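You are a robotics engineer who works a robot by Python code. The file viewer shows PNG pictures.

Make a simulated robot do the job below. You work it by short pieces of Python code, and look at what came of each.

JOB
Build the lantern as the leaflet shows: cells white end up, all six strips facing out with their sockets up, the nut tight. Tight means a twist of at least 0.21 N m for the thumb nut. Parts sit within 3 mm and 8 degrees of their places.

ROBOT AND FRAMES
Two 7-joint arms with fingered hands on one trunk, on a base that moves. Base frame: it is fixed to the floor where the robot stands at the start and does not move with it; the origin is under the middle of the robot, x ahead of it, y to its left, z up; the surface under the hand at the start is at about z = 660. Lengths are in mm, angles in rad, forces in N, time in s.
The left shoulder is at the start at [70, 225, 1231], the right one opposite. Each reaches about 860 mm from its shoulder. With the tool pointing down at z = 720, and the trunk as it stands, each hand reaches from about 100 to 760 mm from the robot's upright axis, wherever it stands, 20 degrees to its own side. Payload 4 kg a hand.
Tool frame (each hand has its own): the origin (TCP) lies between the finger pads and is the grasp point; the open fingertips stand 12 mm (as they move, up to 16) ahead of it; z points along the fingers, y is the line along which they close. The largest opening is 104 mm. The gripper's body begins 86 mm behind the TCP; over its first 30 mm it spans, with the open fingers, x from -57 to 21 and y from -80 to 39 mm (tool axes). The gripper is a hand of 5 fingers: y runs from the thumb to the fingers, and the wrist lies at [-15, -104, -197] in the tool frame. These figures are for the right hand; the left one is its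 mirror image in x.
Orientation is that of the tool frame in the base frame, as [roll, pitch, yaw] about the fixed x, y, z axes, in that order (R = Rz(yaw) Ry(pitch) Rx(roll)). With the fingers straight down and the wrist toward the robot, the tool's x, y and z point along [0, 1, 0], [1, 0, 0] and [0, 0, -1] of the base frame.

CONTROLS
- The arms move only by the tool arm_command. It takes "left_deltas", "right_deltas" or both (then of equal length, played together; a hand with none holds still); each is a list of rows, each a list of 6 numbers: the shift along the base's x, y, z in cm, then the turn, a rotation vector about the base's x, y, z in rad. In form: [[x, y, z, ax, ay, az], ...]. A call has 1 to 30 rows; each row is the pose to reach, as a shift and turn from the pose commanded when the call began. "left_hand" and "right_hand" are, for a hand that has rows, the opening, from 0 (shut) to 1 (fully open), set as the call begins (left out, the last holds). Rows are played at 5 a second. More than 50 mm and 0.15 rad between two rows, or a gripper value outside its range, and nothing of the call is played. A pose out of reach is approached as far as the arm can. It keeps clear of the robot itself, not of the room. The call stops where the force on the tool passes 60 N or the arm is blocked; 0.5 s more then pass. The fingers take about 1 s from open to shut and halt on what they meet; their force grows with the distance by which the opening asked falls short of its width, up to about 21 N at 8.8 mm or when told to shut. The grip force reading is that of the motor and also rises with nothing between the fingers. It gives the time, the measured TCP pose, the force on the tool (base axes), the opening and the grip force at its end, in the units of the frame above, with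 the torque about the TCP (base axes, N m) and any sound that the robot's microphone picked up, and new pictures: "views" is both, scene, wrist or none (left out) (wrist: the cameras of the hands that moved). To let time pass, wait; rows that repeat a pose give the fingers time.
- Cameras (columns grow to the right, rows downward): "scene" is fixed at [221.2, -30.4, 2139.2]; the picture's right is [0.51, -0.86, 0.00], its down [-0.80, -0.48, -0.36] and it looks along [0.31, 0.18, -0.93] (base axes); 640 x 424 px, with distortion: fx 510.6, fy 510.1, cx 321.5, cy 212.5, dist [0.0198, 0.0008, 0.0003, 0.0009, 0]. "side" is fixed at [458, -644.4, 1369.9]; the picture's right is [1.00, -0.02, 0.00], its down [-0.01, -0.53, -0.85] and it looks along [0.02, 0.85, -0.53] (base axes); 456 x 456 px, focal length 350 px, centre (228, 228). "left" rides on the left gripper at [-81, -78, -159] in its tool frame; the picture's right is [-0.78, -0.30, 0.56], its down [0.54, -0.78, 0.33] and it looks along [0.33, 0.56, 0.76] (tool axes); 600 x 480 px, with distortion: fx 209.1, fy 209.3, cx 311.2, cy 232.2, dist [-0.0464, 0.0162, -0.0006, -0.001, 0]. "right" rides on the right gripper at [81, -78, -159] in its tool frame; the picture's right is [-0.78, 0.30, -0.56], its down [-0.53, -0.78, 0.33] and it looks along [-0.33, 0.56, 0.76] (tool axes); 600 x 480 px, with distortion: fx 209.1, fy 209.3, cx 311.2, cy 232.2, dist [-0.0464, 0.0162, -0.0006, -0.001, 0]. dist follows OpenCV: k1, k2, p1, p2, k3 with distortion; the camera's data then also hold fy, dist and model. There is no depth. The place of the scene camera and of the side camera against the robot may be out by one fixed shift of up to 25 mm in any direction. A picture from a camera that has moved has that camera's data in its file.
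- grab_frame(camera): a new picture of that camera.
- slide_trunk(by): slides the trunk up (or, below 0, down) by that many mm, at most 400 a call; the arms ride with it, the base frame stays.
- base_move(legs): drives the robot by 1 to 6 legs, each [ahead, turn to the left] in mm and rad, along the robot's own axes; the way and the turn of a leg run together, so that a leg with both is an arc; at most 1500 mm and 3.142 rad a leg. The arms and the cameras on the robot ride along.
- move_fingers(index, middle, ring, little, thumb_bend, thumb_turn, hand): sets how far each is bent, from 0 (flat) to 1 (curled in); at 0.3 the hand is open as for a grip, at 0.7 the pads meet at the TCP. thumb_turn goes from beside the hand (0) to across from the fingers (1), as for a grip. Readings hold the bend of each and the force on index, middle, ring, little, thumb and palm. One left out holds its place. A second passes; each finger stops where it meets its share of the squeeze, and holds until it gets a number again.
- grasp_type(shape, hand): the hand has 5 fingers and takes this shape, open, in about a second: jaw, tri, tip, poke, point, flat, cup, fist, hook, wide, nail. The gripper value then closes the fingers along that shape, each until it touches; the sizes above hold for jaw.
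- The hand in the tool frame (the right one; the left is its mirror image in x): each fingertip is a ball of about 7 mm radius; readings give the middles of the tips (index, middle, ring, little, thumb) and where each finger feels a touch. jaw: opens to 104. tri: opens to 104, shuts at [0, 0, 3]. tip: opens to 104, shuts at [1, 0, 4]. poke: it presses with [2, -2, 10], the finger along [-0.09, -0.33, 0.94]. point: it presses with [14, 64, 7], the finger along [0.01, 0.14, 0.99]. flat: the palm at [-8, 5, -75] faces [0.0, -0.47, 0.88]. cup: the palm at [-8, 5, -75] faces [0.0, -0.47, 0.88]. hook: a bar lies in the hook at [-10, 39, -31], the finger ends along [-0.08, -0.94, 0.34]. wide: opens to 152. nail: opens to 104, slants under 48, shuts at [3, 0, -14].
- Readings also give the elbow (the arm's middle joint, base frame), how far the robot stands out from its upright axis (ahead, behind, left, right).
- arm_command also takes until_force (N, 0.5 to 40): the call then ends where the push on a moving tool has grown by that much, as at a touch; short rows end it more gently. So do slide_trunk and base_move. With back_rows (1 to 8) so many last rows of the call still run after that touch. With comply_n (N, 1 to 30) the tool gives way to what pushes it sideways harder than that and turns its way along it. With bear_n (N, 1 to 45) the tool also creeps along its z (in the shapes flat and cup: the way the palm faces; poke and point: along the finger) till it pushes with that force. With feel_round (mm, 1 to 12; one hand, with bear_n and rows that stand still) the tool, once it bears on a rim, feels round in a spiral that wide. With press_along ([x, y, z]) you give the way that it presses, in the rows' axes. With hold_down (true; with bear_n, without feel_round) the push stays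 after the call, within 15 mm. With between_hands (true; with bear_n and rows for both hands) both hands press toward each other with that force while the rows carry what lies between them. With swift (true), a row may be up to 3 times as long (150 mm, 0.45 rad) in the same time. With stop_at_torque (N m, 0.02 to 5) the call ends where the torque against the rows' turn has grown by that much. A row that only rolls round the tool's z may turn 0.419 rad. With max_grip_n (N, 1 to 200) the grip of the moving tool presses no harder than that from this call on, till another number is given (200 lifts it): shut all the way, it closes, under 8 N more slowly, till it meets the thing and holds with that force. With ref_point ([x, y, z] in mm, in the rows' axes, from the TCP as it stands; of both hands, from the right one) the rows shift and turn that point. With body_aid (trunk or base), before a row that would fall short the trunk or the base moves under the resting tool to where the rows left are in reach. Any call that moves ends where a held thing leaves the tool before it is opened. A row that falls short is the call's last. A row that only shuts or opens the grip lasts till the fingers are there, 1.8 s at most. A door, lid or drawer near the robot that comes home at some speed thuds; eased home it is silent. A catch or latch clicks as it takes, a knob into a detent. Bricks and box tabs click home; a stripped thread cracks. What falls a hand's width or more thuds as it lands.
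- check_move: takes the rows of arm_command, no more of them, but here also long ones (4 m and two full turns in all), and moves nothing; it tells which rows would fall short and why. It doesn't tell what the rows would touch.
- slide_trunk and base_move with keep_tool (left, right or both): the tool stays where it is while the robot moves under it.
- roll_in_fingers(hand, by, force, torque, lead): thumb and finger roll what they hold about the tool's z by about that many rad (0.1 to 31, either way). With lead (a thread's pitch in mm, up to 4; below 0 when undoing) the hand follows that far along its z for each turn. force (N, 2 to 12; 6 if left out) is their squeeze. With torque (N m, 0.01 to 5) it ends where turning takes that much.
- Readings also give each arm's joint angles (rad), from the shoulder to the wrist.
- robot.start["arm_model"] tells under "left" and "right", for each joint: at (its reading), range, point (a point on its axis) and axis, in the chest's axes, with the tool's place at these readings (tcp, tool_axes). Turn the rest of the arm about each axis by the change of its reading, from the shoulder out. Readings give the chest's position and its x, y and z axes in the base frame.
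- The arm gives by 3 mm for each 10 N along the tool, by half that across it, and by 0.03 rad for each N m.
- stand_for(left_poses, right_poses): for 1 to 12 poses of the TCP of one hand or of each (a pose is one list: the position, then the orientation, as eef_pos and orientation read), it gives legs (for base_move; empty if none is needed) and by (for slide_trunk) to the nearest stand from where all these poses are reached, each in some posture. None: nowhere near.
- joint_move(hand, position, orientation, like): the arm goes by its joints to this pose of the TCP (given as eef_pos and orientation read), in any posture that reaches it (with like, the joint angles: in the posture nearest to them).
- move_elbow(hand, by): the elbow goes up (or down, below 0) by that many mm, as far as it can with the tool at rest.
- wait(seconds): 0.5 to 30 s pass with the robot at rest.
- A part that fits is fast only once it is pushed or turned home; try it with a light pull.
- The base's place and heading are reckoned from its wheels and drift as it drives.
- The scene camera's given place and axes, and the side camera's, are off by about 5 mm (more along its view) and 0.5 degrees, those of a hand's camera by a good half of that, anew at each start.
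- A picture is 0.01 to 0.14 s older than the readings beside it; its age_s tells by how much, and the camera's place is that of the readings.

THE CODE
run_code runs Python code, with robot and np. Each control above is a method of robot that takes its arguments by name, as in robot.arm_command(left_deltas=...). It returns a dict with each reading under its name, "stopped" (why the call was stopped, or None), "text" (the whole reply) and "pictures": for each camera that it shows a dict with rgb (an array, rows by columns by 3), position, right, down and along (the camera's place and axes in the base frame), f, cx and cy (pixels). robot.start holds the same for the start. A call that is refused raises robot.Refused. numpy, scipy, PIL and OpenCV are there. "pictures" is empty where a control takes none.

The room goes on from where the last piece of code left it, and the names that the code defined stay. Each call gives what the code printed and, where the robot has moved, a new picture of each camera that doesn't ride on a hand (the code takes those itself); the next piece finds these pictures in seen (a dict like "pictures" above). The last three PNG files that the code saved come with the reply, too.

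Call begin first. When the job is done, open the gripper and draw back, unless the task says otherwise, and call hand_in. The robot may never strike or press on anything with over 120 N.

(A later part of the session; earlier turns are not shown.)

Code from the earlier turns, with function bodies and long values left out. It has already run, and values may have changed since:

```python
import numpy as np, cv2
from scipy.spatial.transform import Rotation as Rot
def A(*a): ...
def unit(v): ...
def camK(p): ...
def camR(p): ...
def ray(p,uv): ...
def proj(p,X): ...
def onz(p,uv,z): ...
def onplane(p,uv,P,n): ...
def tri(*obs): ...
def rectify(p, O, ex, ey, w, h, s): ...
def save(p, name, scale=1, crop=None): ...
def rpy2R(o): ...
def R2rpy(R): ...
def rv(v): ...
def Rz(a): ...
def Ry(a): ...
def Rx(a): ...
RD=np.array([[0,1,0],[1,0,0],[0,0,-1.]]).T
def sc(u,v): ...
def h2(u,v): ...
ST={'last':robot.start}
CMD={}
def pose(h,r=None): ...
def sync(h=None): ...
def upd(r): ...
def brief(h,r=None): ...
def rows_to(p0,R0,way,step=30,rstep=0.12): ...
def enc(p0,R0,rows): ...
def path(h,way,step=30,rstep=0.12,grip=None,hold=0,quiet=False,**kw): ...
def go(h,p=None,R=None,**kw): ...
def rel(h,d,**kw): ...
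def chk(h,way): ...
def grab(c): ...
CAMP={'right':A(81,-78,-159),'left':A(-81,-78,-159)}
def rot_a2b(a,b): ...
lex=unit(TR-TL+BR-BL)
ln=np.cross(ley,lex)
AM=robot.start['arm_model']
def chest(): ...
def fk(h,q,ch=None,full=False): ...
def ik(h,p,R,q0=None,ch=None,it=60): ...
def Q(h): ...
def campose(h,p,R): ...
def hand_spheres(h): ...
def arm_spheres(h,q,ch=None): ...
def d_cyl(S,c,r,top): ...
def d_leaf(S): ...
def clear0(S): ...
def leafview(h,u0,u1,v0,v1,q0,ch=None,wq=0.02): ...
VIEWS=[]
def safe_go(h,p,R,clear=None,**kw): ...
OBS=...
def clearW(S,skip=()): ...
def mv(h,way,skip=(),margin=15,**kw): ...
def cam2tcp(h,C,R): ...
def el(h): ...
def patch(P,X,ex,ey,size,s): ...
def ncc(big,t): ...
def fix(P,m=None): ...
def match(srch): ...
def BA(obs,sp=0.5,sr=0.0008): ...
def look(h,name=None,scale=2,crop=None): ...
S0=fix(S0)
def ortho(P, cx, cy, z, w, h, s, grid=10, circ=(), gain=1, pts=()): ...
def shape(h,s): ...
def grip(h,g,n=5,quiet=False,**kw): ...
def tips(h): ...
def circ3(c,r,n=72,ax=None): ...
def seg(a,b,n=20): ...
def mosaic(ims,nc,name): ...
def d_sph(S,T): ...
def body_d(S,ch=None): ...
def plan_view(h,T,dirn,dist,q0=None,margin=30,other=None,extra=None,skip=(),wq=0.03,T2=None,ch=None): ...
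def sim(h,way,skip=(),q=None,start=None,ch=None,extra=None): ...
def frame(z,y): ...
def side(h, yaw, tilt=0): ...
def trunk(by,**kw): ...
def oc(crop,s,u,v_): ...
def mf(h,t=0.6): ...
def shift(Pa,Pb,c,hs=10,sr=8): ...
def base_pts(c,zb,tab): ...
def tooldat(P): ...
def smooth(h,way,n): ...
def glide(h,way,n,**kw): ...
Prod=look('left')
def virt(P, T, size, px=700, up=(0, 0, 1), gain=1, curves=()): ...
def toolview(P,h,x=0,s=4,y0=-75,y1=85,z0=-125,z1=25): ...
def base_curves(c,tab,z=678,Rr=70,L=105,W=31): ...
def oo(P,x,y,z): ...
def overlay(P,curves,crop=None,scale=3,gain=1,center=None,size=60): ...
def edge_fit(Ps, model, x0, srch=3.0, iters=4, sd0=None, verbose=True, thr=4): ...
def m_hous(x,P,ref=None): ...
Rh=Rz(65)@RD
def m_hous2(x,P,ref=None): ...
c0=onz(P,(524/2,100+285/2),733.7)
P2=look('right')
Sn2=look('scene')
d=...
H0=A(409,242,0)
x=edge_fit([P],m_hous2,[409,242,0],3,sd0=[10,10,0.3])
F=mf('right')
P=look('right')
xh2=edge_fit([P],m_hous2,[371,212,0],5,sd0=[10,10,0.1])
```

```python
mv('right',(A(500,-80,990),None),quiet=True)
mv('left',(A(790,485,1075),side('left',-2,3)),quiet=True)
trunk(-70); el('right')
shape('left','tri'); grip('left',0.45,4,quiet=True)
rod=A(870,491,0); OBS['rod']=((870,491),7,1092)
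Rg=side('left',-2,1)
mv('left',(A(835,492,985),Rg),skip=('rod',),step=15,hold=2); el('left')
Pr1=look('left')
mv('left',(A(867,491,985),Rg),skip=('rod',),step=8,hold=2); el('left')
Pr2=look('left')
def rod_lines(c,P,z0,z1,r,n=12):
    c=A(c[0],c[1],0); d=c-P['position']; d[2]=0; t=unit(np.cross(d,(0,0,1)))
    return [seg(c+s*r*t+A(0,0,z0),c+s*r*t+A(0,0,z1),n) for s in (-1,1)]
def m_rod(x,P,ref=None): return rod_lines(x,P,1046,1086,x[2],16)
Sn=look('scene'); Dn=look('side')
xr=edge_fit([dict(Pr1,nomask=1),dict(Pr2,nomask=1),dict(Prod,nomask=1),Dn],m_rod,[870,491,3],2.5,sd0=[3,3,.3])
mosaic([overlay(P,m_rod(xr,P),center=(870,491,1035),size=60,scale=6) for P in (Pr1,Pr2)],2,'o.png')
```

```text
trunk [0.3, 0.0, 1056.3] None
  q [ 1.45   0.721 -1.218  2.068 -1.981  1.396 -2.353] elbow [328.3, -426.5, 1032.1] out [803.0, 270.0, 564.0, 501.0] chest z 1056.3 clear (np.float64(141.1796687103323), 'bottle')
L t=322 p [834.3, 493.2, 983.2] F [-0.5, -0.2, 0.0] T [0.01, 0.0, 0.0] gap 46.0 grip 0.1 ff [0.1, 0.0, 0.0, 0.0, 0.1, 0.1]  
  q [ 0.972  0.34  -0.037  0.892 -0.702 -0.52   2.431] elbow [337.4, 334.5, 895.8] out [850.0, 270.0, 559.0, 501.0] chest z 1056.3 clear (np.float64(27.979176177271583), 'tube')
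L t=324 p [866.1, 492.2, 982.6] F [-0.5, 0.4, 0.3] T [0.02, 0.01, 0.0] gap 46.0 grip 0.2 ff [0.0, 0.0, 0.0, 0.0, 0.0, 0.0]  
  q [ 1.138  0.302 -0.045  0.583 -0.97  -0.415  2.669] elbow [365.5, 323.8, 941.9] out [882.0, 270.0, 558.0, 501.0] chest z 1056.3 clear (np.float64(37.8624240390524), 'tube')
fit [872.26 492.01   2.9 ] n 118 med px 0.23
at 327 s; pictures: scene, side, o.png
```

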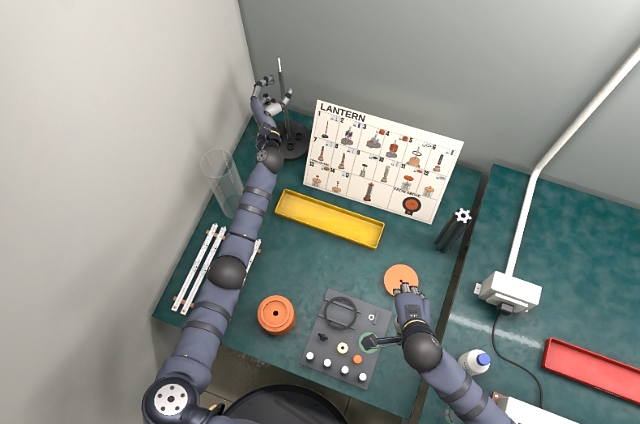

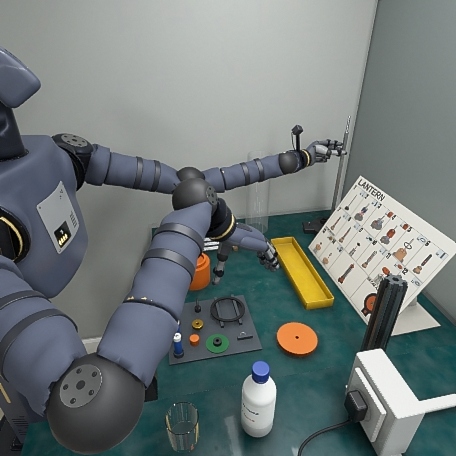

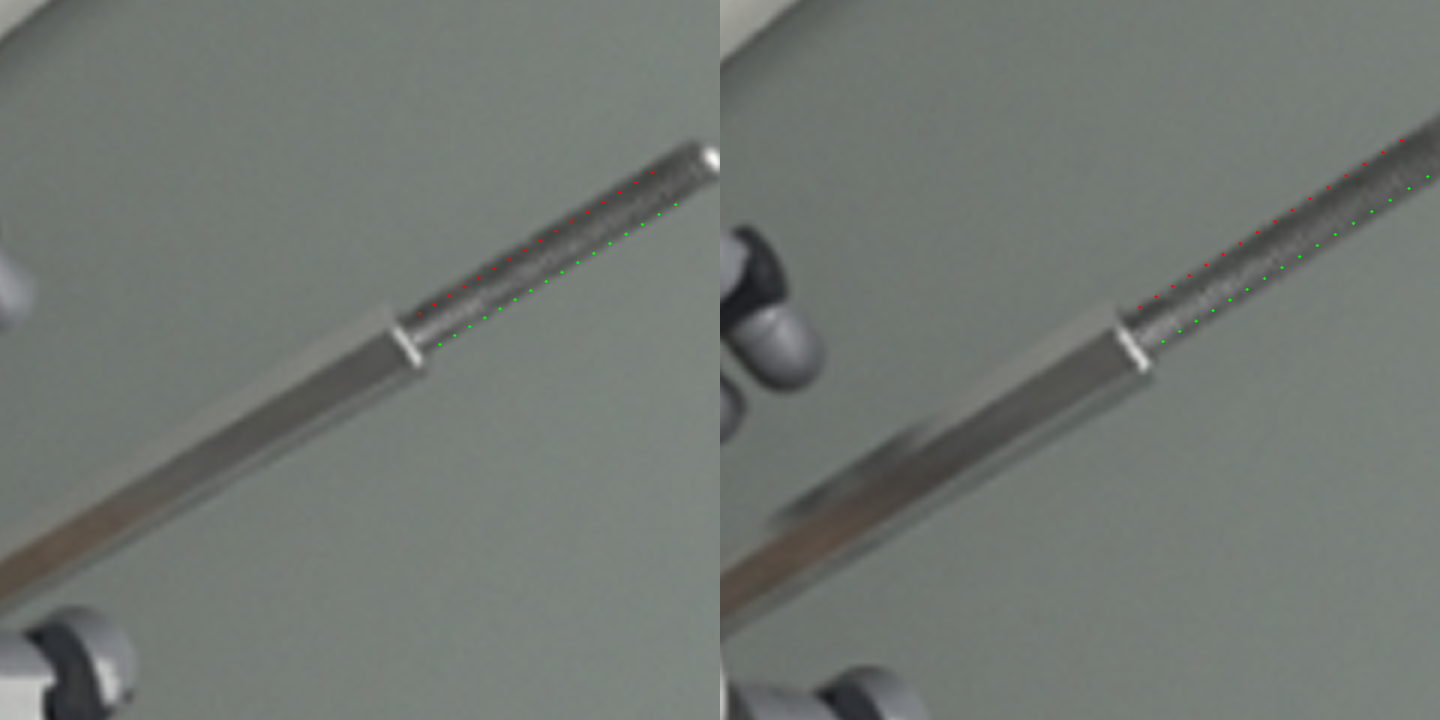

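```python
rod=A(871.5,492,0)
rel('left',(3.5,0,2),step=2,hold=2)
grip('left',0,10,max_grip_n=6,quiet=True)
r=grip('left',0,6,max_grip_n=200); print(r['left_touch'],tips('left')[[0,1,4]].tolist())
Pa=look('left')
def tpl(P): return proj(P,A(rod[0],rod[1],1040))
ua=tpl(Pa)
for i in range(3):
    rel('left',(0,0,6),step=1.5); Pb=look('left'); print('   slip',shift(Pa,Pb,ua,10,14),ST['last']['left_touch'])
F=mf('left',2); Pb=look('left'); print(F,'slip',shift(Pa,Pb,ua,10,14),pose('left')[0])
mosaic([overlay(tooldat(P),[seg((-80,0,3.5),(200,0,3.5),57)],(290,180,430,300),5) for P in (Pa,Pb)],2,'o.png')
```

```text
L t=330 p [870.0, 491.3, 984.5] F [-0.3, -0.1, 0.0] T [-0.02, 0.0, 0.0] gap 46.0 grip 0.0 ff [0.0, 0.0, 0.0, 0.0, 0.0, 0.0]  
L t=336 p [870.7, 493.1, 984.1] F [0.9, 2.5, 1.4] T [0.07, 0.03, 0.02] gap 7.1 grip 21.5 ff [10.8, 10.9, 0.1, 0.0, 19.1, 0.0]  
[[-8.7, 6.8, 3.9], [10.1, 5.9, 3.9], None, None, [0.3, -6.6, 2.9]] [[-8.9, 10.4, 2.9], [9.7, 11.5, 4.2], [0.1, -9.6, 2.8]]
L t=338 p [870.3, 493.2, 986.6] F [-1.9, 0.1, -7.0] T [-0.01, -0.01, 0.01] gap 7.1 grip 20.9 ff [10.6, 10.6, 0.1, 0.0, 20.8, 0.0]  
   slip [-2.17  1.42  0.97] [[-7.1, 5.5, 3.0], [11.6, 6.1, 4.3], None, None, [2.1, -6.2, 3.0]]
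L t=340 p [873.1, 493.3, 990.0] F [-0.6, 0.4, -15.6] T [-0.09, 0.07, -0.02] gap 7.0 grip 21.0 ff [10.4, 10.4, 0.0, 0.0, 20.8, 0.0]  
   slip [-5.3   3.74  0.95] [[-7.4, 6.2, 3.4], [10.6, 6.2, 4.1], None, None, [3.8, -5.4, 2.7]]
L t=343 p [873.6, 491.9, 996.8] F [-0.5, 0.4, -17.0] T [0.03, 0.01, 0.01] gap 7.2 grip 20.3 ff [10.6, 9.7, 0.0, 0.0, 20.3, 0.0]  
   slip [-5.8   3.15  0.92] [[-5.7, 5.7, 2.4], [10.1, 6.4, 4.0], None, None, [4.0, -6.0, 2.7]]
[  0.08  -0.06 -16.61] slip [-5.44  3.26  0.94] [873.6 491.9 996.7]
at 347 s; pictures: scene, side, o.png
```

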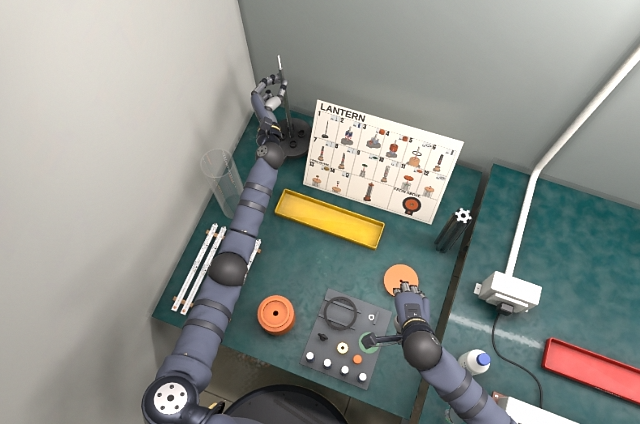

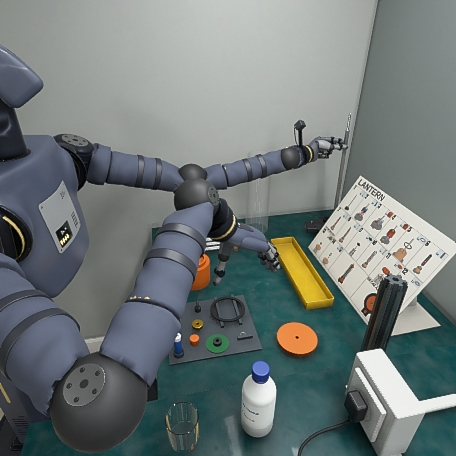

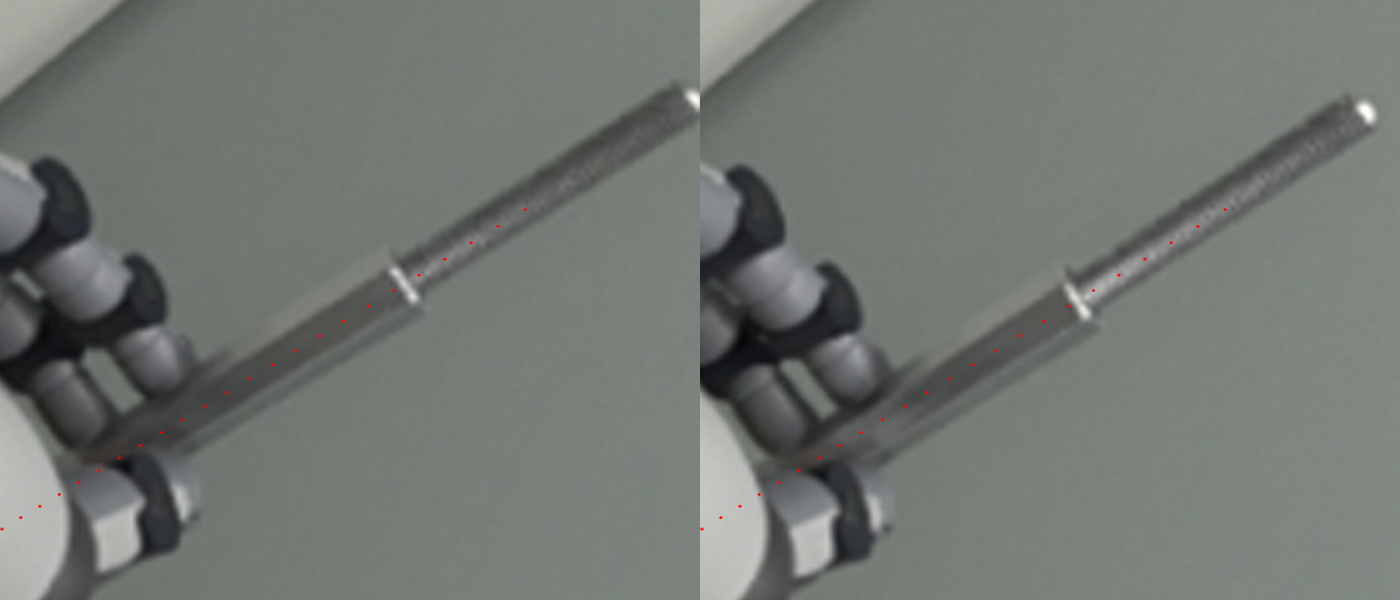

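```python
off=CMD['left'][0]-pose('left')[0]; print('cmd-meas',off)
glide('left',(CMD['left'][0]+A(-70,-8,5),None),14)
Pc=look('left'); print('slip',shift(Pa,Pc,ua,10,14),ST['last']['left_touch'])
F=mf('left',1); Pc=look('left'); print(F,'slip',shift(Pa,Pc,ua,10,14),pose('left')[0])
Sn=look('scene'); Dn=look('side'); pL=pose('left')[0]
cv=base_curves(pL+A(2,0,0),178,686+12,70,101,28)
mosaic([overlay(Sn,cv,(215,100,325,210),6,1.4),overlay(Dn,cv,(245,160,355,270),6,1.4)],2,'o.png')
def base_pts(c,zb,tab):
    t=np.linspace(0,2*np.pi,36,endpoint=False); d=A(np.cos(np.radians(tab)),np.sin(np.radians(tab))); n=A(-d[1],d[0])
    xy=np.r_[np.c_[np.cos(t),np.sin(t)]*71,[d*a+n*b for a in (70,86,102) for b in (-29,0,29)]]+A(c)[:2]
    return np.r_[np.c_[xy,np.full(len(xy),zb),np.zeros(len(xy))],np.c_[xy,np.full(len(xy),zb+26),np.zeros(len(xy))]]
BL_=A(766.3,373.2,664.3); 
def d_leafedge(S):
    e=unit(A(911,402,925)-BL_); X=S[:,:3]-BL_; u=X@lex; n=X@ln
    return np.sqrt(np.maximum(-u,0)**2+np.maximum(n,0)**2)
CP=[(803,484,12,-2),(785,478,44,2),(735,440,46,15),(690,385,46,25),(640,325,46,30),(590,270,44,35),(565,245,40,38)]
q=Q('left'); st=CMD['left']
for a,b in zip(CP[:-1],CP[1:]):
    BP=[base_pts(c[:2],660+c[2],180+c[3]) for c in np.linspace(a,b,8)]
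    w=(A(b[0]-2,b[1],990+b[2]),side('left',b[3],1))
    s=sim('left',[w],skip=('rod',),q=q,start=st); q=s[2]; st=w
    print(b,'tube %.0f leaf %.0f hous %.0f'%tuple(min(f(S).min() for S in BP) for f in (lambda S:d_cyl(S,*OBS['tube']),d_leafedge,lambda S:d_cyl(S,*OBS['housing']))),s, 'body %.0f'%body_d(arm_spheres('left',q)[0]))
```

```text
cmd-meas [-3.1 -0.9  8.3]
L t=352 p [798.8, 483.9, 1010.2] F [-1.1, 0.5, -17.1] T [-0.04, 0.07, 0.0] gap 5.5 grip 20.9 ff [11.1, 9.9, 0.0, 0.0, 21.1, 0.1]  
slip [-6.16  4.54  0.92] [[-7.5, 5.0, 3.1], [9.7, 4.7, 5.1], None, None, [1.7, -7.5, 2.8]]
[ -0.18   0.08 -16.58] slip [-6.13  4.76  0.91] [ 799.   484.  1010.1]
(785, 478, 44, 2) tube 46 leaf 27 hous 342 ((34.3, 'tube'), 0.0, array([ 0.865,  0.329, -0.006,  1.281, -0.596, -0.805,  2.242])) body 222
(735, 440, 46, 15) tube 29 leaf 11 hous 275 ((33.3, 'tube'), 0.0001, array([ 0.797,  0.191, -0.036,  1.467, -0.911, -1.097,  2.329])) body 189
(690, 385, 46, 25) tube 36 leaf 10 hous 211 ((26.1, 'housing'), 0.0, array([ 0.762,  0.06 , -0.126,  1.562, -1.167, -1.344,  2.367])) body 160
(640, 325, 46, 30) tube 46 leaf 27 hous 138 ((13.7, 'housing'), 0.0, array([ 0.703, -0.049, -0.232,  1.677, -1.346, -1.525,  2.334])) body 131
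(590, 270, 44, 35) tube 79 leaf 75 hous 71 ((12.8, 'housing'), 0.0, array([ 0.654, -0.148, -0.351,  1.737, -1.535, -1.688,  2.304])) body 105
(565, 245, 40, 38) tube 128 leaf 127 hous 45 ((19.9, 'housing'), 0.0, array([ 0.63 , -0.195, -0.41 ,  1.743, -1.635, -1.769,  2.298])) body 94
at 357 s; pictures: scene, side, o.png
```

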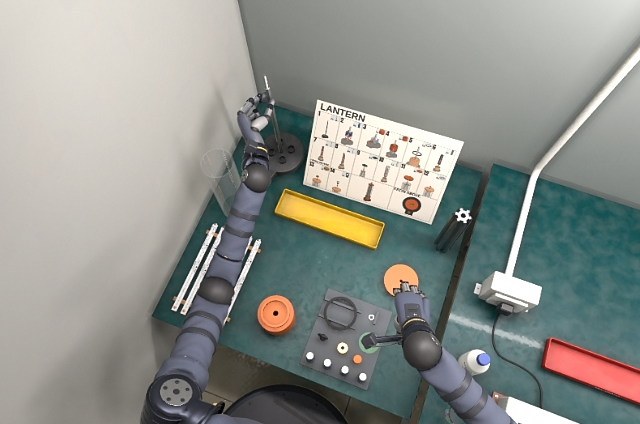

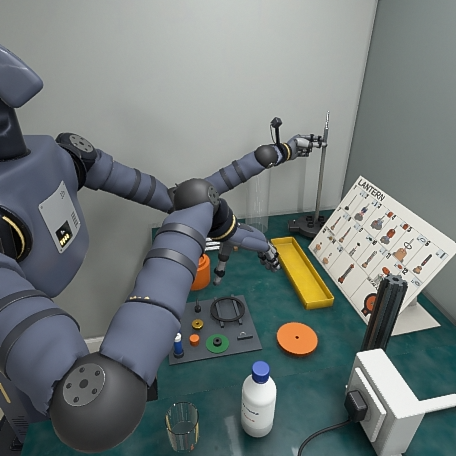

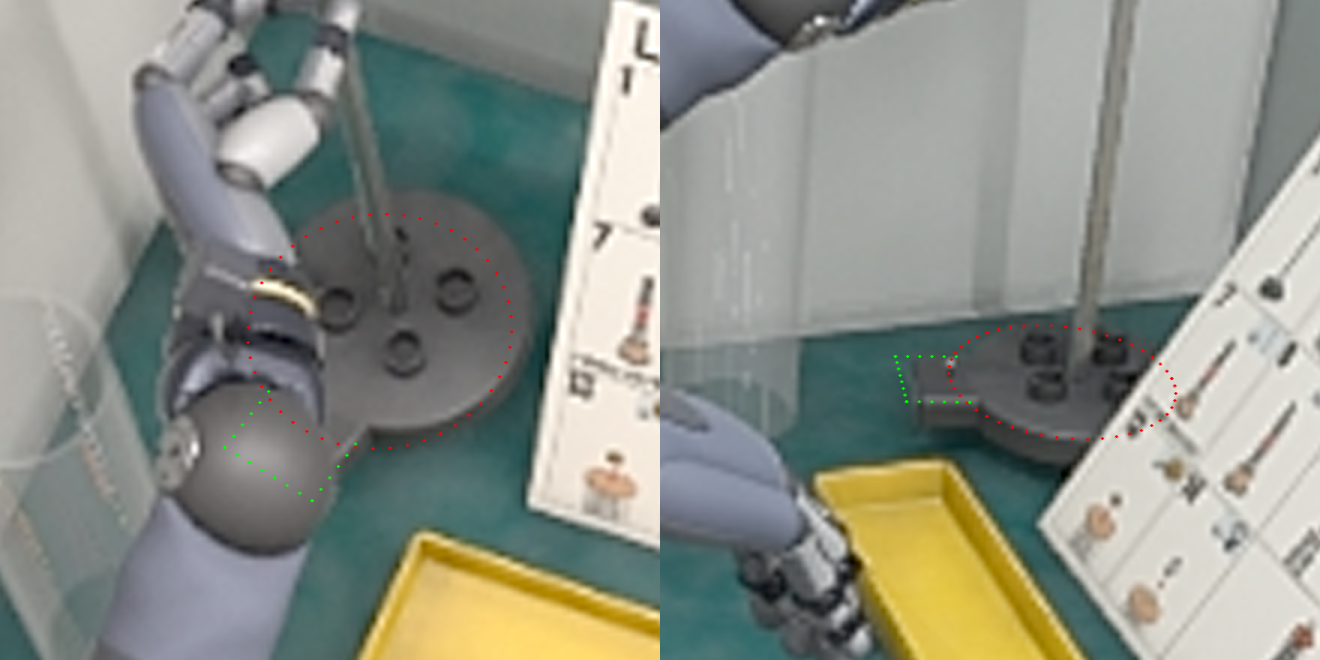

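```python
r=trunk(110,keep_tool='left'); brief('left'); el('left'); el('right')
Pc=look('left'); print('slip',shift(Pa,Pc,ua,10,14),ST['last']['left_touch'])
CP=[(812,484,20,-2),(795,486,44,2),(748,472,46,16),(709,433,46,28),(665,370,46,30),(615,300,45,30),(568,245,42,30)]
def w_of(c): 
    d=A(np.cos(np.radians(c[3])),np.sin(np.radians(c[3])))*13
    return (A(c[0]-d[0],c[1]-d[1],990.5+c[2]),side('left',c[3],1))
q=Q('left'); st=CMD['left']
for a,b in zip(CP[:-1],CP[1:]):
    BP=[base_pts(c[:2],660+c[2],180+c[3]) for c in np.linspace(a,b,8)]
    w=w_of(b)
    s=sim('left',[w],skip=('rod',),q=q,start=st); q=s[2]; st=w
    print(b,'tube %.0f leaf %.0f hous %.0f'%tuple(min(f(S).min() for S in BP) for f in (lambda S:d_cyl(S,*OBS['tube']),d_leafedge,lambda S:d_cyl(S,*OBS['housing']))),s, 'body %.0f'%body_d(arm_spheres('left',q)[0]))
print(chk('left',[w_of(c) for c in CP[1:]])[:200])
```

```text
trunk [4.4, 2.4, 1167.0] None
L t=361 p [799.1, 483.6, 1008.1] F [-0.2, 0.3, -17.0] T [-0.02, 0.02, 0.0] gap 5.5 grip 21.1 ff [12.0, 9.9, 0.1, 0.0, 21.8, 0.0]  
  q [ 0.733  0.29   0.061  1.049 -0.864 -0.475  2.559] elbow [296.4, 319.0, 946.3] out [813.0, 270.0, 535.0, 500.0] chest z 1167.0 clear (np.float64(26.7901115114217), 'tube')
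  q [ 1.445  0.723 -1.218  2.072 -1.984  1.396 -2.353] elbow [331.4, -427.1, 1139.4] out [813.0, 270.0, 535.0, 500.0] chest z 1167.0 clear (np.float64(190.86085913225887), 'bottle')
slip [-6.52  4.34  0.87] [[-7.7, 5.0, 3.3], [10.2, 6.3, 3.8], None, None, [1.2, -6.2, 2.4]]
(795, 486, 44, 2) tube 56 leaf 27 hous 355 ((30.9, 'tube'), 0.0001, array([ 0.707,  0.28 ,  0.064,  1.184, -0.832, -0.612,  2.484])) body 192
(748, 472, 46, 16) tube 20 leaf 31 hous 303 ((26.5, 'tube'), 0.0, array([ 0.645,  0.149,  0.077,  1.338, -1.106, -0.893,  2.568])) body 155
(709, 433, 46, 28) tube 20 leaf 24 hous 251 ((25.7, 'tube'), 0.0, array([ 0.628,  0.018,  0.024,  1.387, -1.347, -1.158,  2.639])) body 127
(665, 370, 46, 30) tube 26 leaf 25 hous 183 ((37.5, 'tube'), 0.0, array([ 0.524, -0.094, -0.059,  1.553, -1.453, -1.288,  2.595])) body 84
(615, 300, 45, 30) tube 45 leaf 47 hous 105 ((76.6, 'tube'), 0.0, array([ 0.398, -0.204, -0.188,  1.704, -1.575, -1.393,  2.56 ])) body 35
(568, 245, 42, 30) tube 99 leaf 101 hous 44 ((84.2, 'arm'), 0.0, array([ 0.281, -0.282, -0.323,  1.796, -1.696, -1.479,  2.552])) body -4
every row is in reach
left fingertips at the last pose, as now bent (base frame): [[555.0, 248.0, 1041.0], [555.0, 249.0, 1023.0], [503.0, 202.0, 1009.0], [499.0, 198.0, 997.0], [565.0, 230.0, 1032.0]
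at 363 s; pictures: scene, side
```

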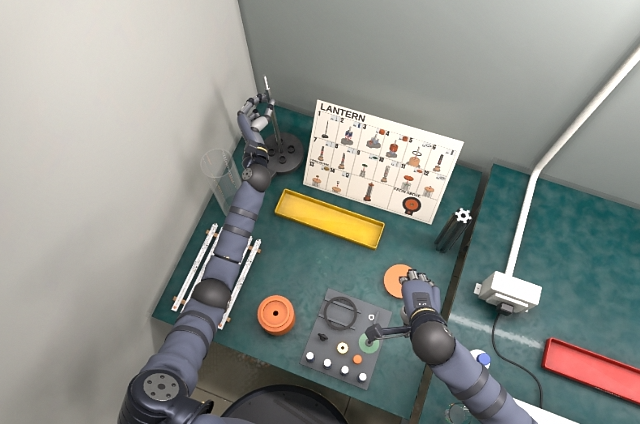

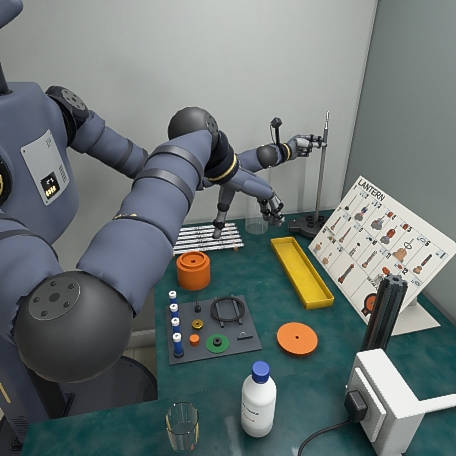

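```python
CP=[(812,484,20,-2),(800,486,45,1),(750,470,46,18),(709,433,46,28),(665,370,46,28),(615,300,45,22),(568,245,43,18)]
glide('left',[w_of(CP[1])],7)
Pc=look('left'); s=shift(Pa,Pc,ua,10,14); print('slip',s); assert s is not None and np.hypot(s[0]+6.5,s[1]-4.3)<3 and pose('left')[0][2]>1031
glide('left',[w_of(c) for c in CP[2:]],30); el('left')
Pc=look('left'); print('slip',shift(Pa,Pc,ua,10,14))
glide('left',(CMD['left'][0]+A(0,0,-33),None),8)
Pc=look('left'); print('slip',shift(Pa,Pc,ua,10,14))
Sn=look('scene'); Dn=look('side')
cv=base_curves((568,245),198,686+10,70,101,28)
mosaic([overlay(Sn,cv,center=(568,245,686),size=65,scale=5,gain=1.4),overlay(Dn,cv,center=(568,245,686),size=65,scale=5,gain=1.4)],2,'o.png')
```

```text
L t=366 p [789.7, 485.7, 1034.3] F [0.8, 0.0, -16.9] T [-0.04, 0.08, 0.02] gap 5.7 grip 20.5 ff [12.0, 9.7, 0.1, 0.1, 21.9, 0.1]  
slip [-6.73  4.15  0.87]
L t=375 p [558.0, 241.1, 1033.7] F [1.4, -0.4, -17.0] T [-0.13, 0.01, 0.0] gap 4.5 grip 21.1 ff [8.6, 10.4, 0.1, 0.0, 19.4, 0.0]  
  q [ 0.325  0.075 -0.552  1.96  -1.323 -1.639  2.517] elbow [189.0, 240.1, 859.2] out [581.0, 270.0, 309.0, 501.0] chest z 1167.5 clear (np.float64(111.84959279337967), 'housing')
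slip [-12.86   9.11   0.72]
L t=378 p [556.6, 239.6, 1000.8] F [0.0, 0.5, -17.1] T [-0.11, -0.01, -0.02] gap 5.1 grip 20.8 ff [9.2, 10.9, 0.0, 0.0, 20.5, 0.0]  
slip [-12.5    9.04   0.61]
at 380 s; pictures: scene, side, o.png
```

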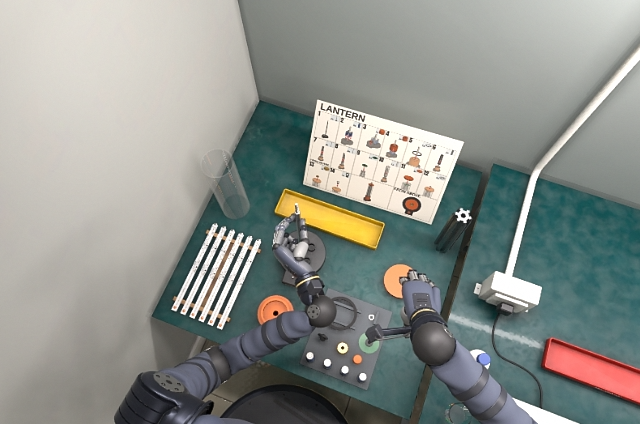

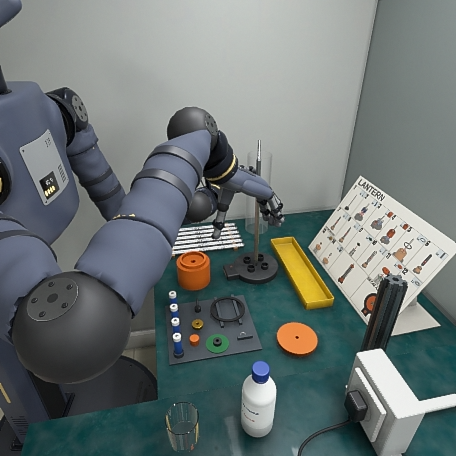

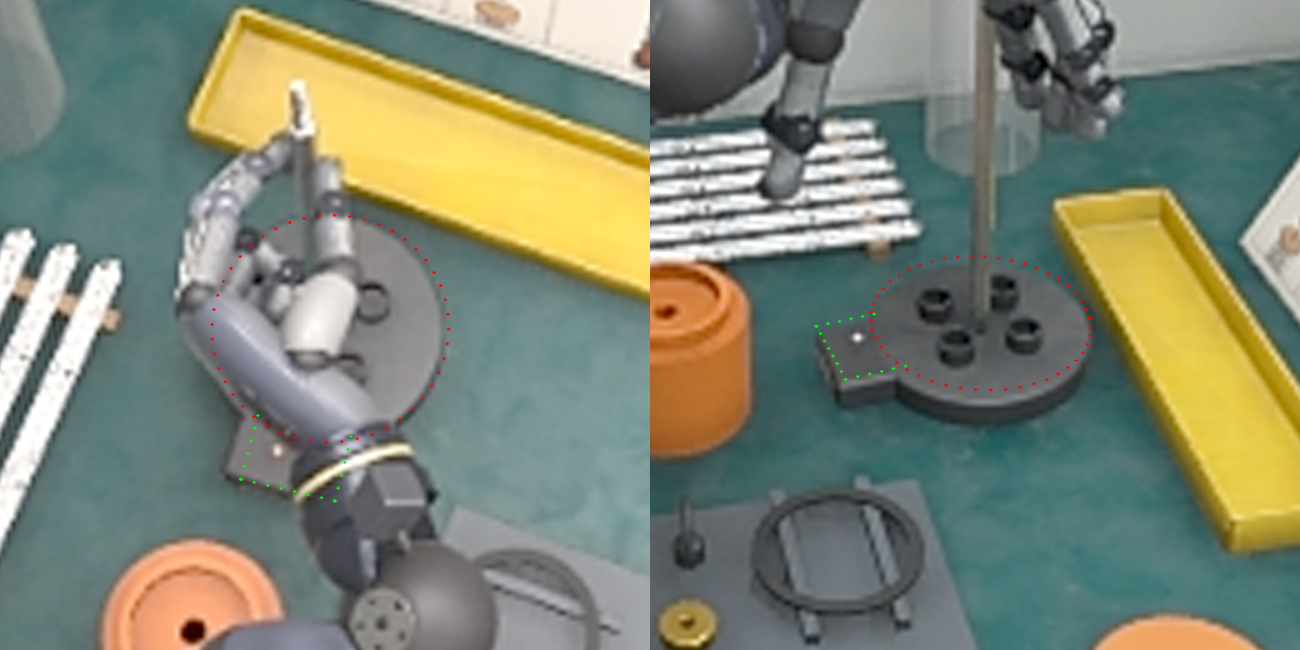

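```python
def w2(yaw,z,c=(565,243)):
    d=A(np.cos(np.radians(yaw-6)),np.sin(np.radians(yaw-6)))*11
    return (A(c[0]-d[0],c[1]-d[1],z),side('left',yaw,1))
way=[w2(10,1007),w2(-15,1008),w2(-40,1008),w2(-64,1008)]
print(sim('left',way,skip=('rod',)))
glide('left',way,22); el('left')
Pc=look('left'); print('slip',shift(Pb,Pc,ua+A(-10,7),10,14))
# set down, coming over the base as the load goes
for i in range(14):
    rel('left',(0,0,-2.5),step=2.5,quiet=True); F=A(ST['last']['left_ft_force']); print(pose('left')[0],F)
    if F[2]>-8: break
```

```text
((-54.7, 'lwall'), 0.0001, array([ 0.049,  1.088, -0.29 ,  1.972, -0.3  , -0.017,  2.897]))
L t=385 p [558.9, 250.8, 1005.6] F [-0.1, -0.6, -16.8] T [-0.08, 0.09, -0.01] gap 4.8 grip 20.7 ff [8.5, 10.2, 0.0, 0.0, 19.3, 0.1] STOP: stopped in row 16 (left hand): the arm was blocked (forearm on something outside); the commanded pose is now the measured one 
  q [-0.049  0.763 -0.204  2.199 -0.346 -0.592  2.59 ] elbow [75.5, 448.6, 926.0] out [582.0, 270.0, 530.0, 501.0] chest z 1167.4 clear (np.float64(6.23817116259832), 'lwall')
slip None
[ 559.5  249.8 1003.6] [  0.1   0.6 -17. ]
[ 559.2  250.6 1002.2] [ -0.5   0.4 -16.9]
[ 559.   250.8 1001.9] [  0.6  -1.  -13.6]
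[ 557.1  249.6 1000.3] [ 2.3 -1.4 -7.7]
at 390 s; pictures: scene, side
```

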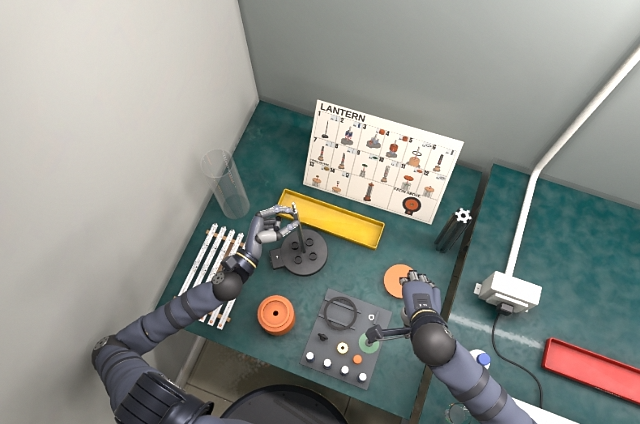

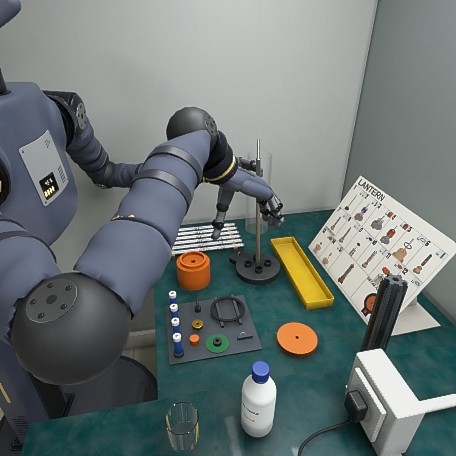

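```python
r=upd(robot.move_elbow(hand='left',by=-45)); print(r['stopped']); brief('left'); el('left')
def glide(h,way,n,skip=(),margin=15,**kw):
    if isinstance(way,tuple): way=[way]
    way=[(CMD[h][0] if p is None else A(p),CMD[h][1] if R is None else R) for p,R in way]
    rows=smooth(h,way,n); m,e,q=sim(h,rows,skip)
    if m[0]<margin or e>0.01: raise RuntimeError('CLEAR %s %s'%(m,e))
    r=path(h,rows,step=49,rstep=0.149,**kw)
    if r['stopped'] and not kw.get('until_force'): raise RuntimeError('stopped '+str(r['stopped']))
    return r
OBS['rod']=((565,243),7,1092); OBS['base']=((565,243),72,700)
for i in range(8):
    F=mf('left',0.5); print(pose('left')[0],F)
    if F[2]>-2.5 and np.hypot(F[0],F[1])<1.2: break
    rel('left',(np.clip(F[0]*1.2,-3,3),np.clip(F[1]*1.2,-3,3),np.clip(F[2]*0.35,-2.5,0)),step=3,quiet=True)
```

```text
None
L t=393 p [559.5, 248.4, 1001.0] F [3.1, -1.6, -6.6] T [-0.09, 0.05, 0.0] gap 5.1 grip 21.1 ff [9.8, 9.6, 0.0, 0.1, 18.8, 0.1]  
  q [-0.094  0.511 -0.044  2.183 -0.082 -0.511  2.126] elbow [62.0, 383.8, 878.2] out [581.0, 270.0, 458.0, 502.0] chest z 1166.8 clear (np.float64(66.96906189530156), 'lwall')
[ 559.5  248.6 1001. ] [ 2.14 -1.5  -5.68]
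[561.5 246.3 999.5] [ 2.91 -2.22 -3.48]
[563.8 246.7 999.7] [2.71 1.99 0.27]
[566.  247.6 998.4] [2.3  1.22 0.  ]
[568.8 247.8 997.8] [-1.22 -1.19  0.16]
[568.6 247.7 997.7] [1.83 0.51 1.29]
[568.8 248.4 997.3] [-1.88  1.77 -0.73]
[568.3 248.9 997. ] [ 3.62 -1.51  1.06]
at 410 s; pictures: scene, side
```

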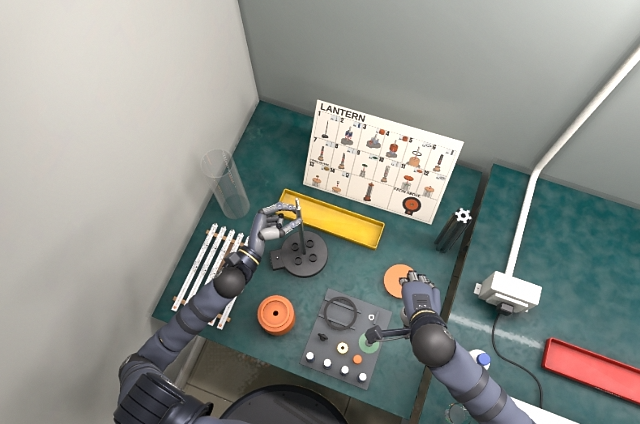

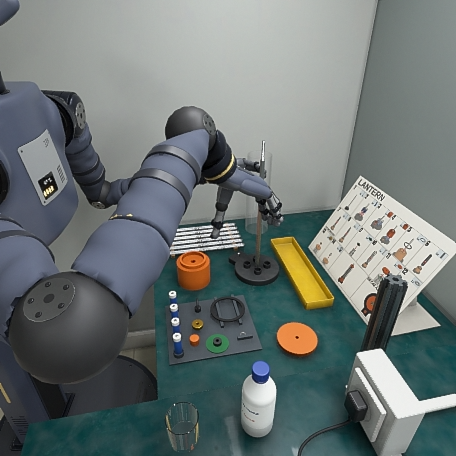

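```python
def arm_spheres(h,q,ch=None):
    p,R,pts,axs=fk(h,q,ch,True); H=hand_spheres(h)
    S=[np.c_[H[:,:3]@R.T+p,H[:,3]]]
    for t in np.linspace(0,1,6): S.append(np.r_[pts[3]*(1-t)+pts[5]*t,70 if t==0 else 62-14*t][None])
    for t in np.linspace(0.3,1,4): S.append(np.r_[pts[1]*(1-t)+pts[3]*t,62][None])
    return np.vstack(S),p,R
grip('left',0.45,6); sync('left')
pL,RL=CMD['left']; print(np.degrees(np.arctan2(RL[1,2],RL[0,2])))
mv('left',(pL-RL[:,2]*35,None),skip=('rod',),step=15); el('left')
OBS['rod']=((570,245),7,1092); OBS['base']=((570,245),72,705)
BV=[]
for T,dirn,dist in [((570,245,690),(-0.35,-0.45,1),250),((570,245,690),(0.1,-0.7,1),230)]:
    p,R,q=plan_view('right',A(T),dirn,dist,margin=45,T2=[(570,330,690),(500,245,690),(630,245,690)])
    mv('right',(p,R),margin=25,step=25,quiet=True); BV.append(look('right'))
mosaic([ortho(P,560,260,686,220,220,3.5,20,gain=1.6) for P in BV],2,'o.png')
```

```text
L t=415 p [570.7, 250.0, 996.8] F [-0.1, 0.6, 0.2] T [-0.01, 0.0, 0.03] gap 47.6 grip 0.1 ff [0.1, 0.0, 0.0, 0.0, 0.0, 0.0]  
-40.16167098525156
L t=417 p [546.1, 270.4, 994.2] F [-0.9, -0.2, -0.3] T [-0.02, -0.03, -0.01] gap 47.6 grip 0.1 ff [0.0, 0.0, 0.0, 0.0, 0.1, 0.0]  
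  q [-0.171  0.555  0.026  2.189 -0.023 -0.457  2.126] elbow [41.7, 400.3, 891.0] out [579.0, 270.0, 473.0, 502.0] chest z 1168.5 clear (np.float64(40.58854793422081), 'lwall')
view: cam [494. 147. 908.] want [494. 147. 907.] uv [[181.0, 137.0], [103.0, 55.0], [107.0, 178.0], [228.0, 111.0]] clear 45 q [ 1.09  0.05 -1.54  1.17 -2.4   1.17 -2.13] tcp [554.  75. 737.]
view: cam [575. 118. 933.] want [589. 114. 878.] uv [[144.0, 171.0], [60.0, 110.0], [90.0, 225.0], [185.0, 130.0]] clear 43 q [ 1.16  0.01 -1.5   0.88 -2.01  1.12 -2.3 ] tcp [585.  60. 748.]
at 428 s; pictures: scene, side, o.png
```

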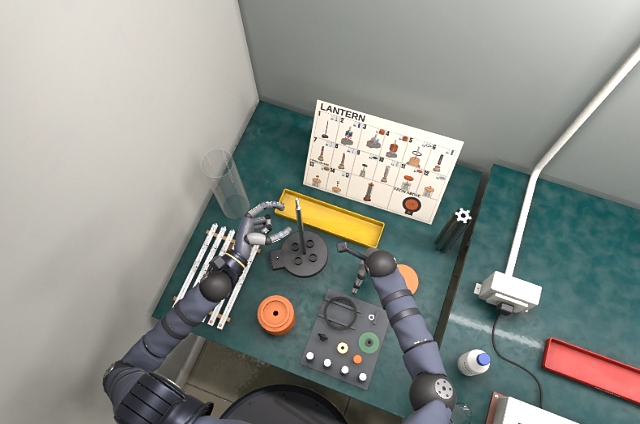

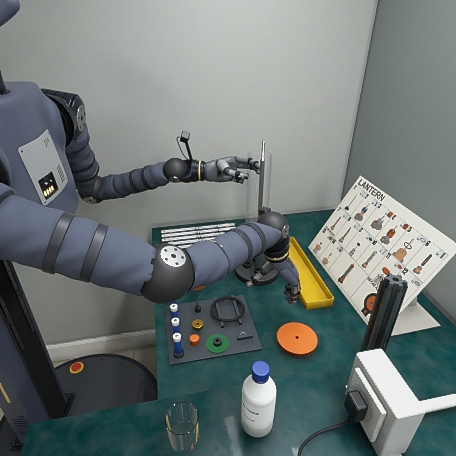

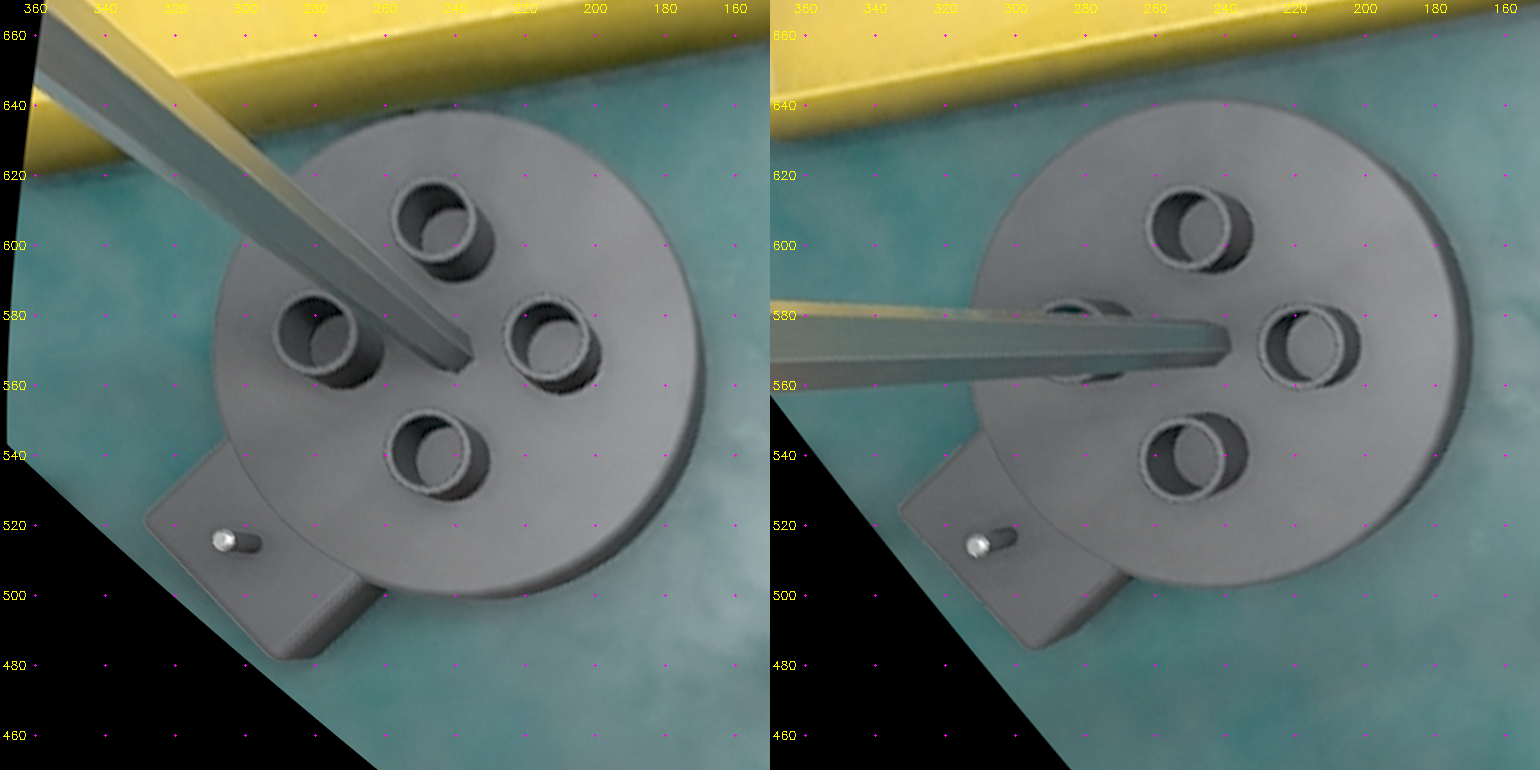

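```python
def dirv(a): return A(np.cos(np.radians(a)),np.sin(np.radians(a)),0)
def m_base(x,P,ref=None):
    cx,cy,tab,zt,Rb,rs,zs,ro,ri=x
    c=A(cx,cy,0); out=[circ3((cx,cy,zt),Rb,72)]
    for k in range(4):
        s=c+dirv(tab+45+90*k)*rs+A(0,0,zs); out+=[circ3(s,ro,20),circ3(s,ri,20)]
    return out
for P in BV: edge_fit([P],m_base,[571,244,136,683,70,32,697,12,9.8],3,sd0=[10,10,10,.01,3,3,3,2,2])
xb=edge_fit(BV,m_base,[571,244,136,683,70,32,697,12,9.8],3,sd0=[10,10,10,10,3,3,10,2,2])
for P in BV: print(P['tcp'][0],P['raw'][0]-P['tcp'][1]@CAMP['right'],P['age_s'])
def best_q(h,p,R,ch,n=14,skip=('rod','base'),seed=0):
    rng=np.random.default_rng(seed); out=[]
    s=1 if h=='left' else -1
    for i in range(n):
        q0=A(0.4,0.3,0,1.9,0,-0.8*s,1.8*s)+rng.normal(size=7)*A(.5,.4,.7,.3,1,.6,.7)
        lo,hi=np.array(AM[h]['range']).T
        q,e=ik(h,p,R,np.clip(q0,lo+.1,hi-.1),ch,it=40)
        if e<2e-3:
            S=arm_spheres(h,q,ch)[0]; c=clearW(S,skip); out.append((min(c[0],body_d(S,ch)+15),c[1],q))
    return max(out,key=lambda o:o[0]) if out else (-999,'none',None)
cp,cR=chest()
for zd in (-134,-115,-100,-85,-74,-45,-14,10,25,46):
    row=[]
    for z,tz in ((1270,1330),(1058,1330)):
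        ch=(A(0,0,tz),np.eye(3)); o=best_q('left',A(571,244,z)-dirv(zd)*24,side('left',zd),ch)
        row.append('%4.0f %-6s %s'%(o[0],o[1],None if o[2] is None else o[2].round(1)))
    print(zd,' | '.join(row))
```

```text
fit [570.43 242.   133.59 683.    69.68  31.73 694.94  10.65  10.64] n 237 med px 0.20
fit [572.   244.94 133.64 683.    69.96  31.79 696.04  10.72  10.71] n 222 med px 0.25
fit [571.96 244.88 134.01 682.82  70.02  32.36 690.03  10.75  10.68] n 350 med px 0.32
[553.1  74.1 737. ] [552.399  73.228 737.099] 0.039
[583.6  59.  750.4] [583.44   61.54  750.242] 0.043
-134   90 lwall  [ 1.6  0.6 -2.2  0.4  0.5  1.9  2.9] | -999 none   None
-115   63 lwall  [ 0.8  0.6 -0.   1.1  2.  -1.6  0.4] |   30 tube   [ 1.1  0.6 -1.6  0.4  0.1  1.6  2.6]
-100   61 lwall  [ 0.8  0.1  0.7  1.4  1.3 -1.9  0.6] |   44 tube   [ 0.5  0.3  0.4  1.   1.6 -1.6 -0. ]
-85   75 lwall  [ 0.6  0.2  0.6  1.7  1.4 -1.6  0.7] |   75 lwall  [ 0.3  0.2  0.5  1.3  1.6 -1.3  0.1]
-74   95 lwall  [ 0.4  0.3  0.4  1.9  1.3 -1.2  0.9] |   95 lwall  [ 0.1  0.2  0.5  1.5  1.6 -1.1  0.2]
-45   94 lwall  [ 0.2  0.1  0.3  2.3  0.6 -1.   1.3] |  109 tube   [-0.2  0.2  0.2  1.9  1.2 -0.3  0.6]
-14  117 lwall  [ 0.2  0.2 -0.2  2.4 -0.6 -1.2  2.1] |  110 lwall  [-0.1  0.3 -0.4  2.  -1.2 -0.9  2.9]
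10  141 lwall  [ 0.6  0.4 -0.8  2.2 -1.  -1.9  2.5] |   66 tube   [ 0.1  0.1 -0.5  1.8 -1.4 -1.4  2.9]
25  140 lwall  [ 0.6  0.1 -0.7  2.  -1.3 -1.9  2.4] |  -27 tube   [ 0.1 -0.3 -0.2  1.6  1.3  1.3 -0.1]
46  105 lwall  [ 0.6 -0.2 -0.5  1.6 -1.7 -1.9  2.4] |   24 tube   [ 0.4 -0.3 -0.2  1.2  1.3  1.8 -0.1]
at 428 s; pictures: none, as the robot has not moved
```

```python
RN={h:camR(dict(right=A(-.7765,.2955*s,-.5565*s),down=A(-.534*s,-.777,.333),along=A(-.334*s,.556,.761))) for h,s in (('right',1),('left',-1))}
for h in ('left','right'):
    a=[];b=[];c=[];ra=[];rb=[];rc=[];seen_=set()
    for P in VIEWS:
        if P['h']!=h or 'q' not in P or tuple(P['tcp'][0]) in seen_: continue
        seen_.add(tuple(P['tcp'][0]))
        pt,Rt_=P['tcp']; Rc=P['raw'][1]@RN[h].T; pc=P['raw'][0]-Rc@CAMP[h]
        pf,Rf=fk(h,P['q'],(A(0,0,0),np.eye(3)))
        a.append(pt-pc); b.append((pt-pf)[:2]); c.append((pc-pf)[:2])
        ra.append(Rot.from_matrix(Rt_.T@Rc).as_rotvec()); rb.append(Rot.from_matrix(Rt_.T@Rf).as_rotvec()); rc.append(Rot.from_matrix(Rc.T@Rf).as_rotvec())
    for n,x in (('tcp-cam',a),('tcp-fk',b),('cam-fk',c)): print(h,n,len(x),np.mean(x,0),np.std(x,0))
    for n,x in (('R tcp-cam',ra),('R tcp-fk',rb),('R cam-fk',rc)): print(h,n,np.degrees(np.mean(x,0)),np.degrees(np.std(x,0)))
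```

```text
left tcp-cam 38 [0.727 0.117 0.027] [0.698 0.868 0.905]
left tcp-fk 38 [1.29  0.712] [1.31  1.028]
left cam-fk 38 [0.562 0.595] [1.461 0.761]
left R tcp-cam [0.012 0.024 0.029] [0.095 0.075 0.071]
left R tcp-fk [ 0.002 -0.08   0.026] [0.069 0.113 0.087]
left R cam-fk [-0.01  -0.103 -0.004] [0.068 0.091 0.069]
right tcp-cam 22 [-0.188 -0.612 -0.307] [0.768 0.868 1.068]
right tcp-fk 22 [0.354 0.113] [0.634 0.548]
right cam-fk 22 [0.542 0.725] [0.681 0.828]
right R tcp-cam [ 0.002 -0.023 -0.021] [0.071 0.083 0.047]
right R tcp-fk [-0.02   0.019  0.008] [0.067 0.062 0.066]
right R cam-fk [-0.022  0.042  0.029] [0.081 0.061 0.063]
at 428 s; pictures: none, as the robot has not moved
```

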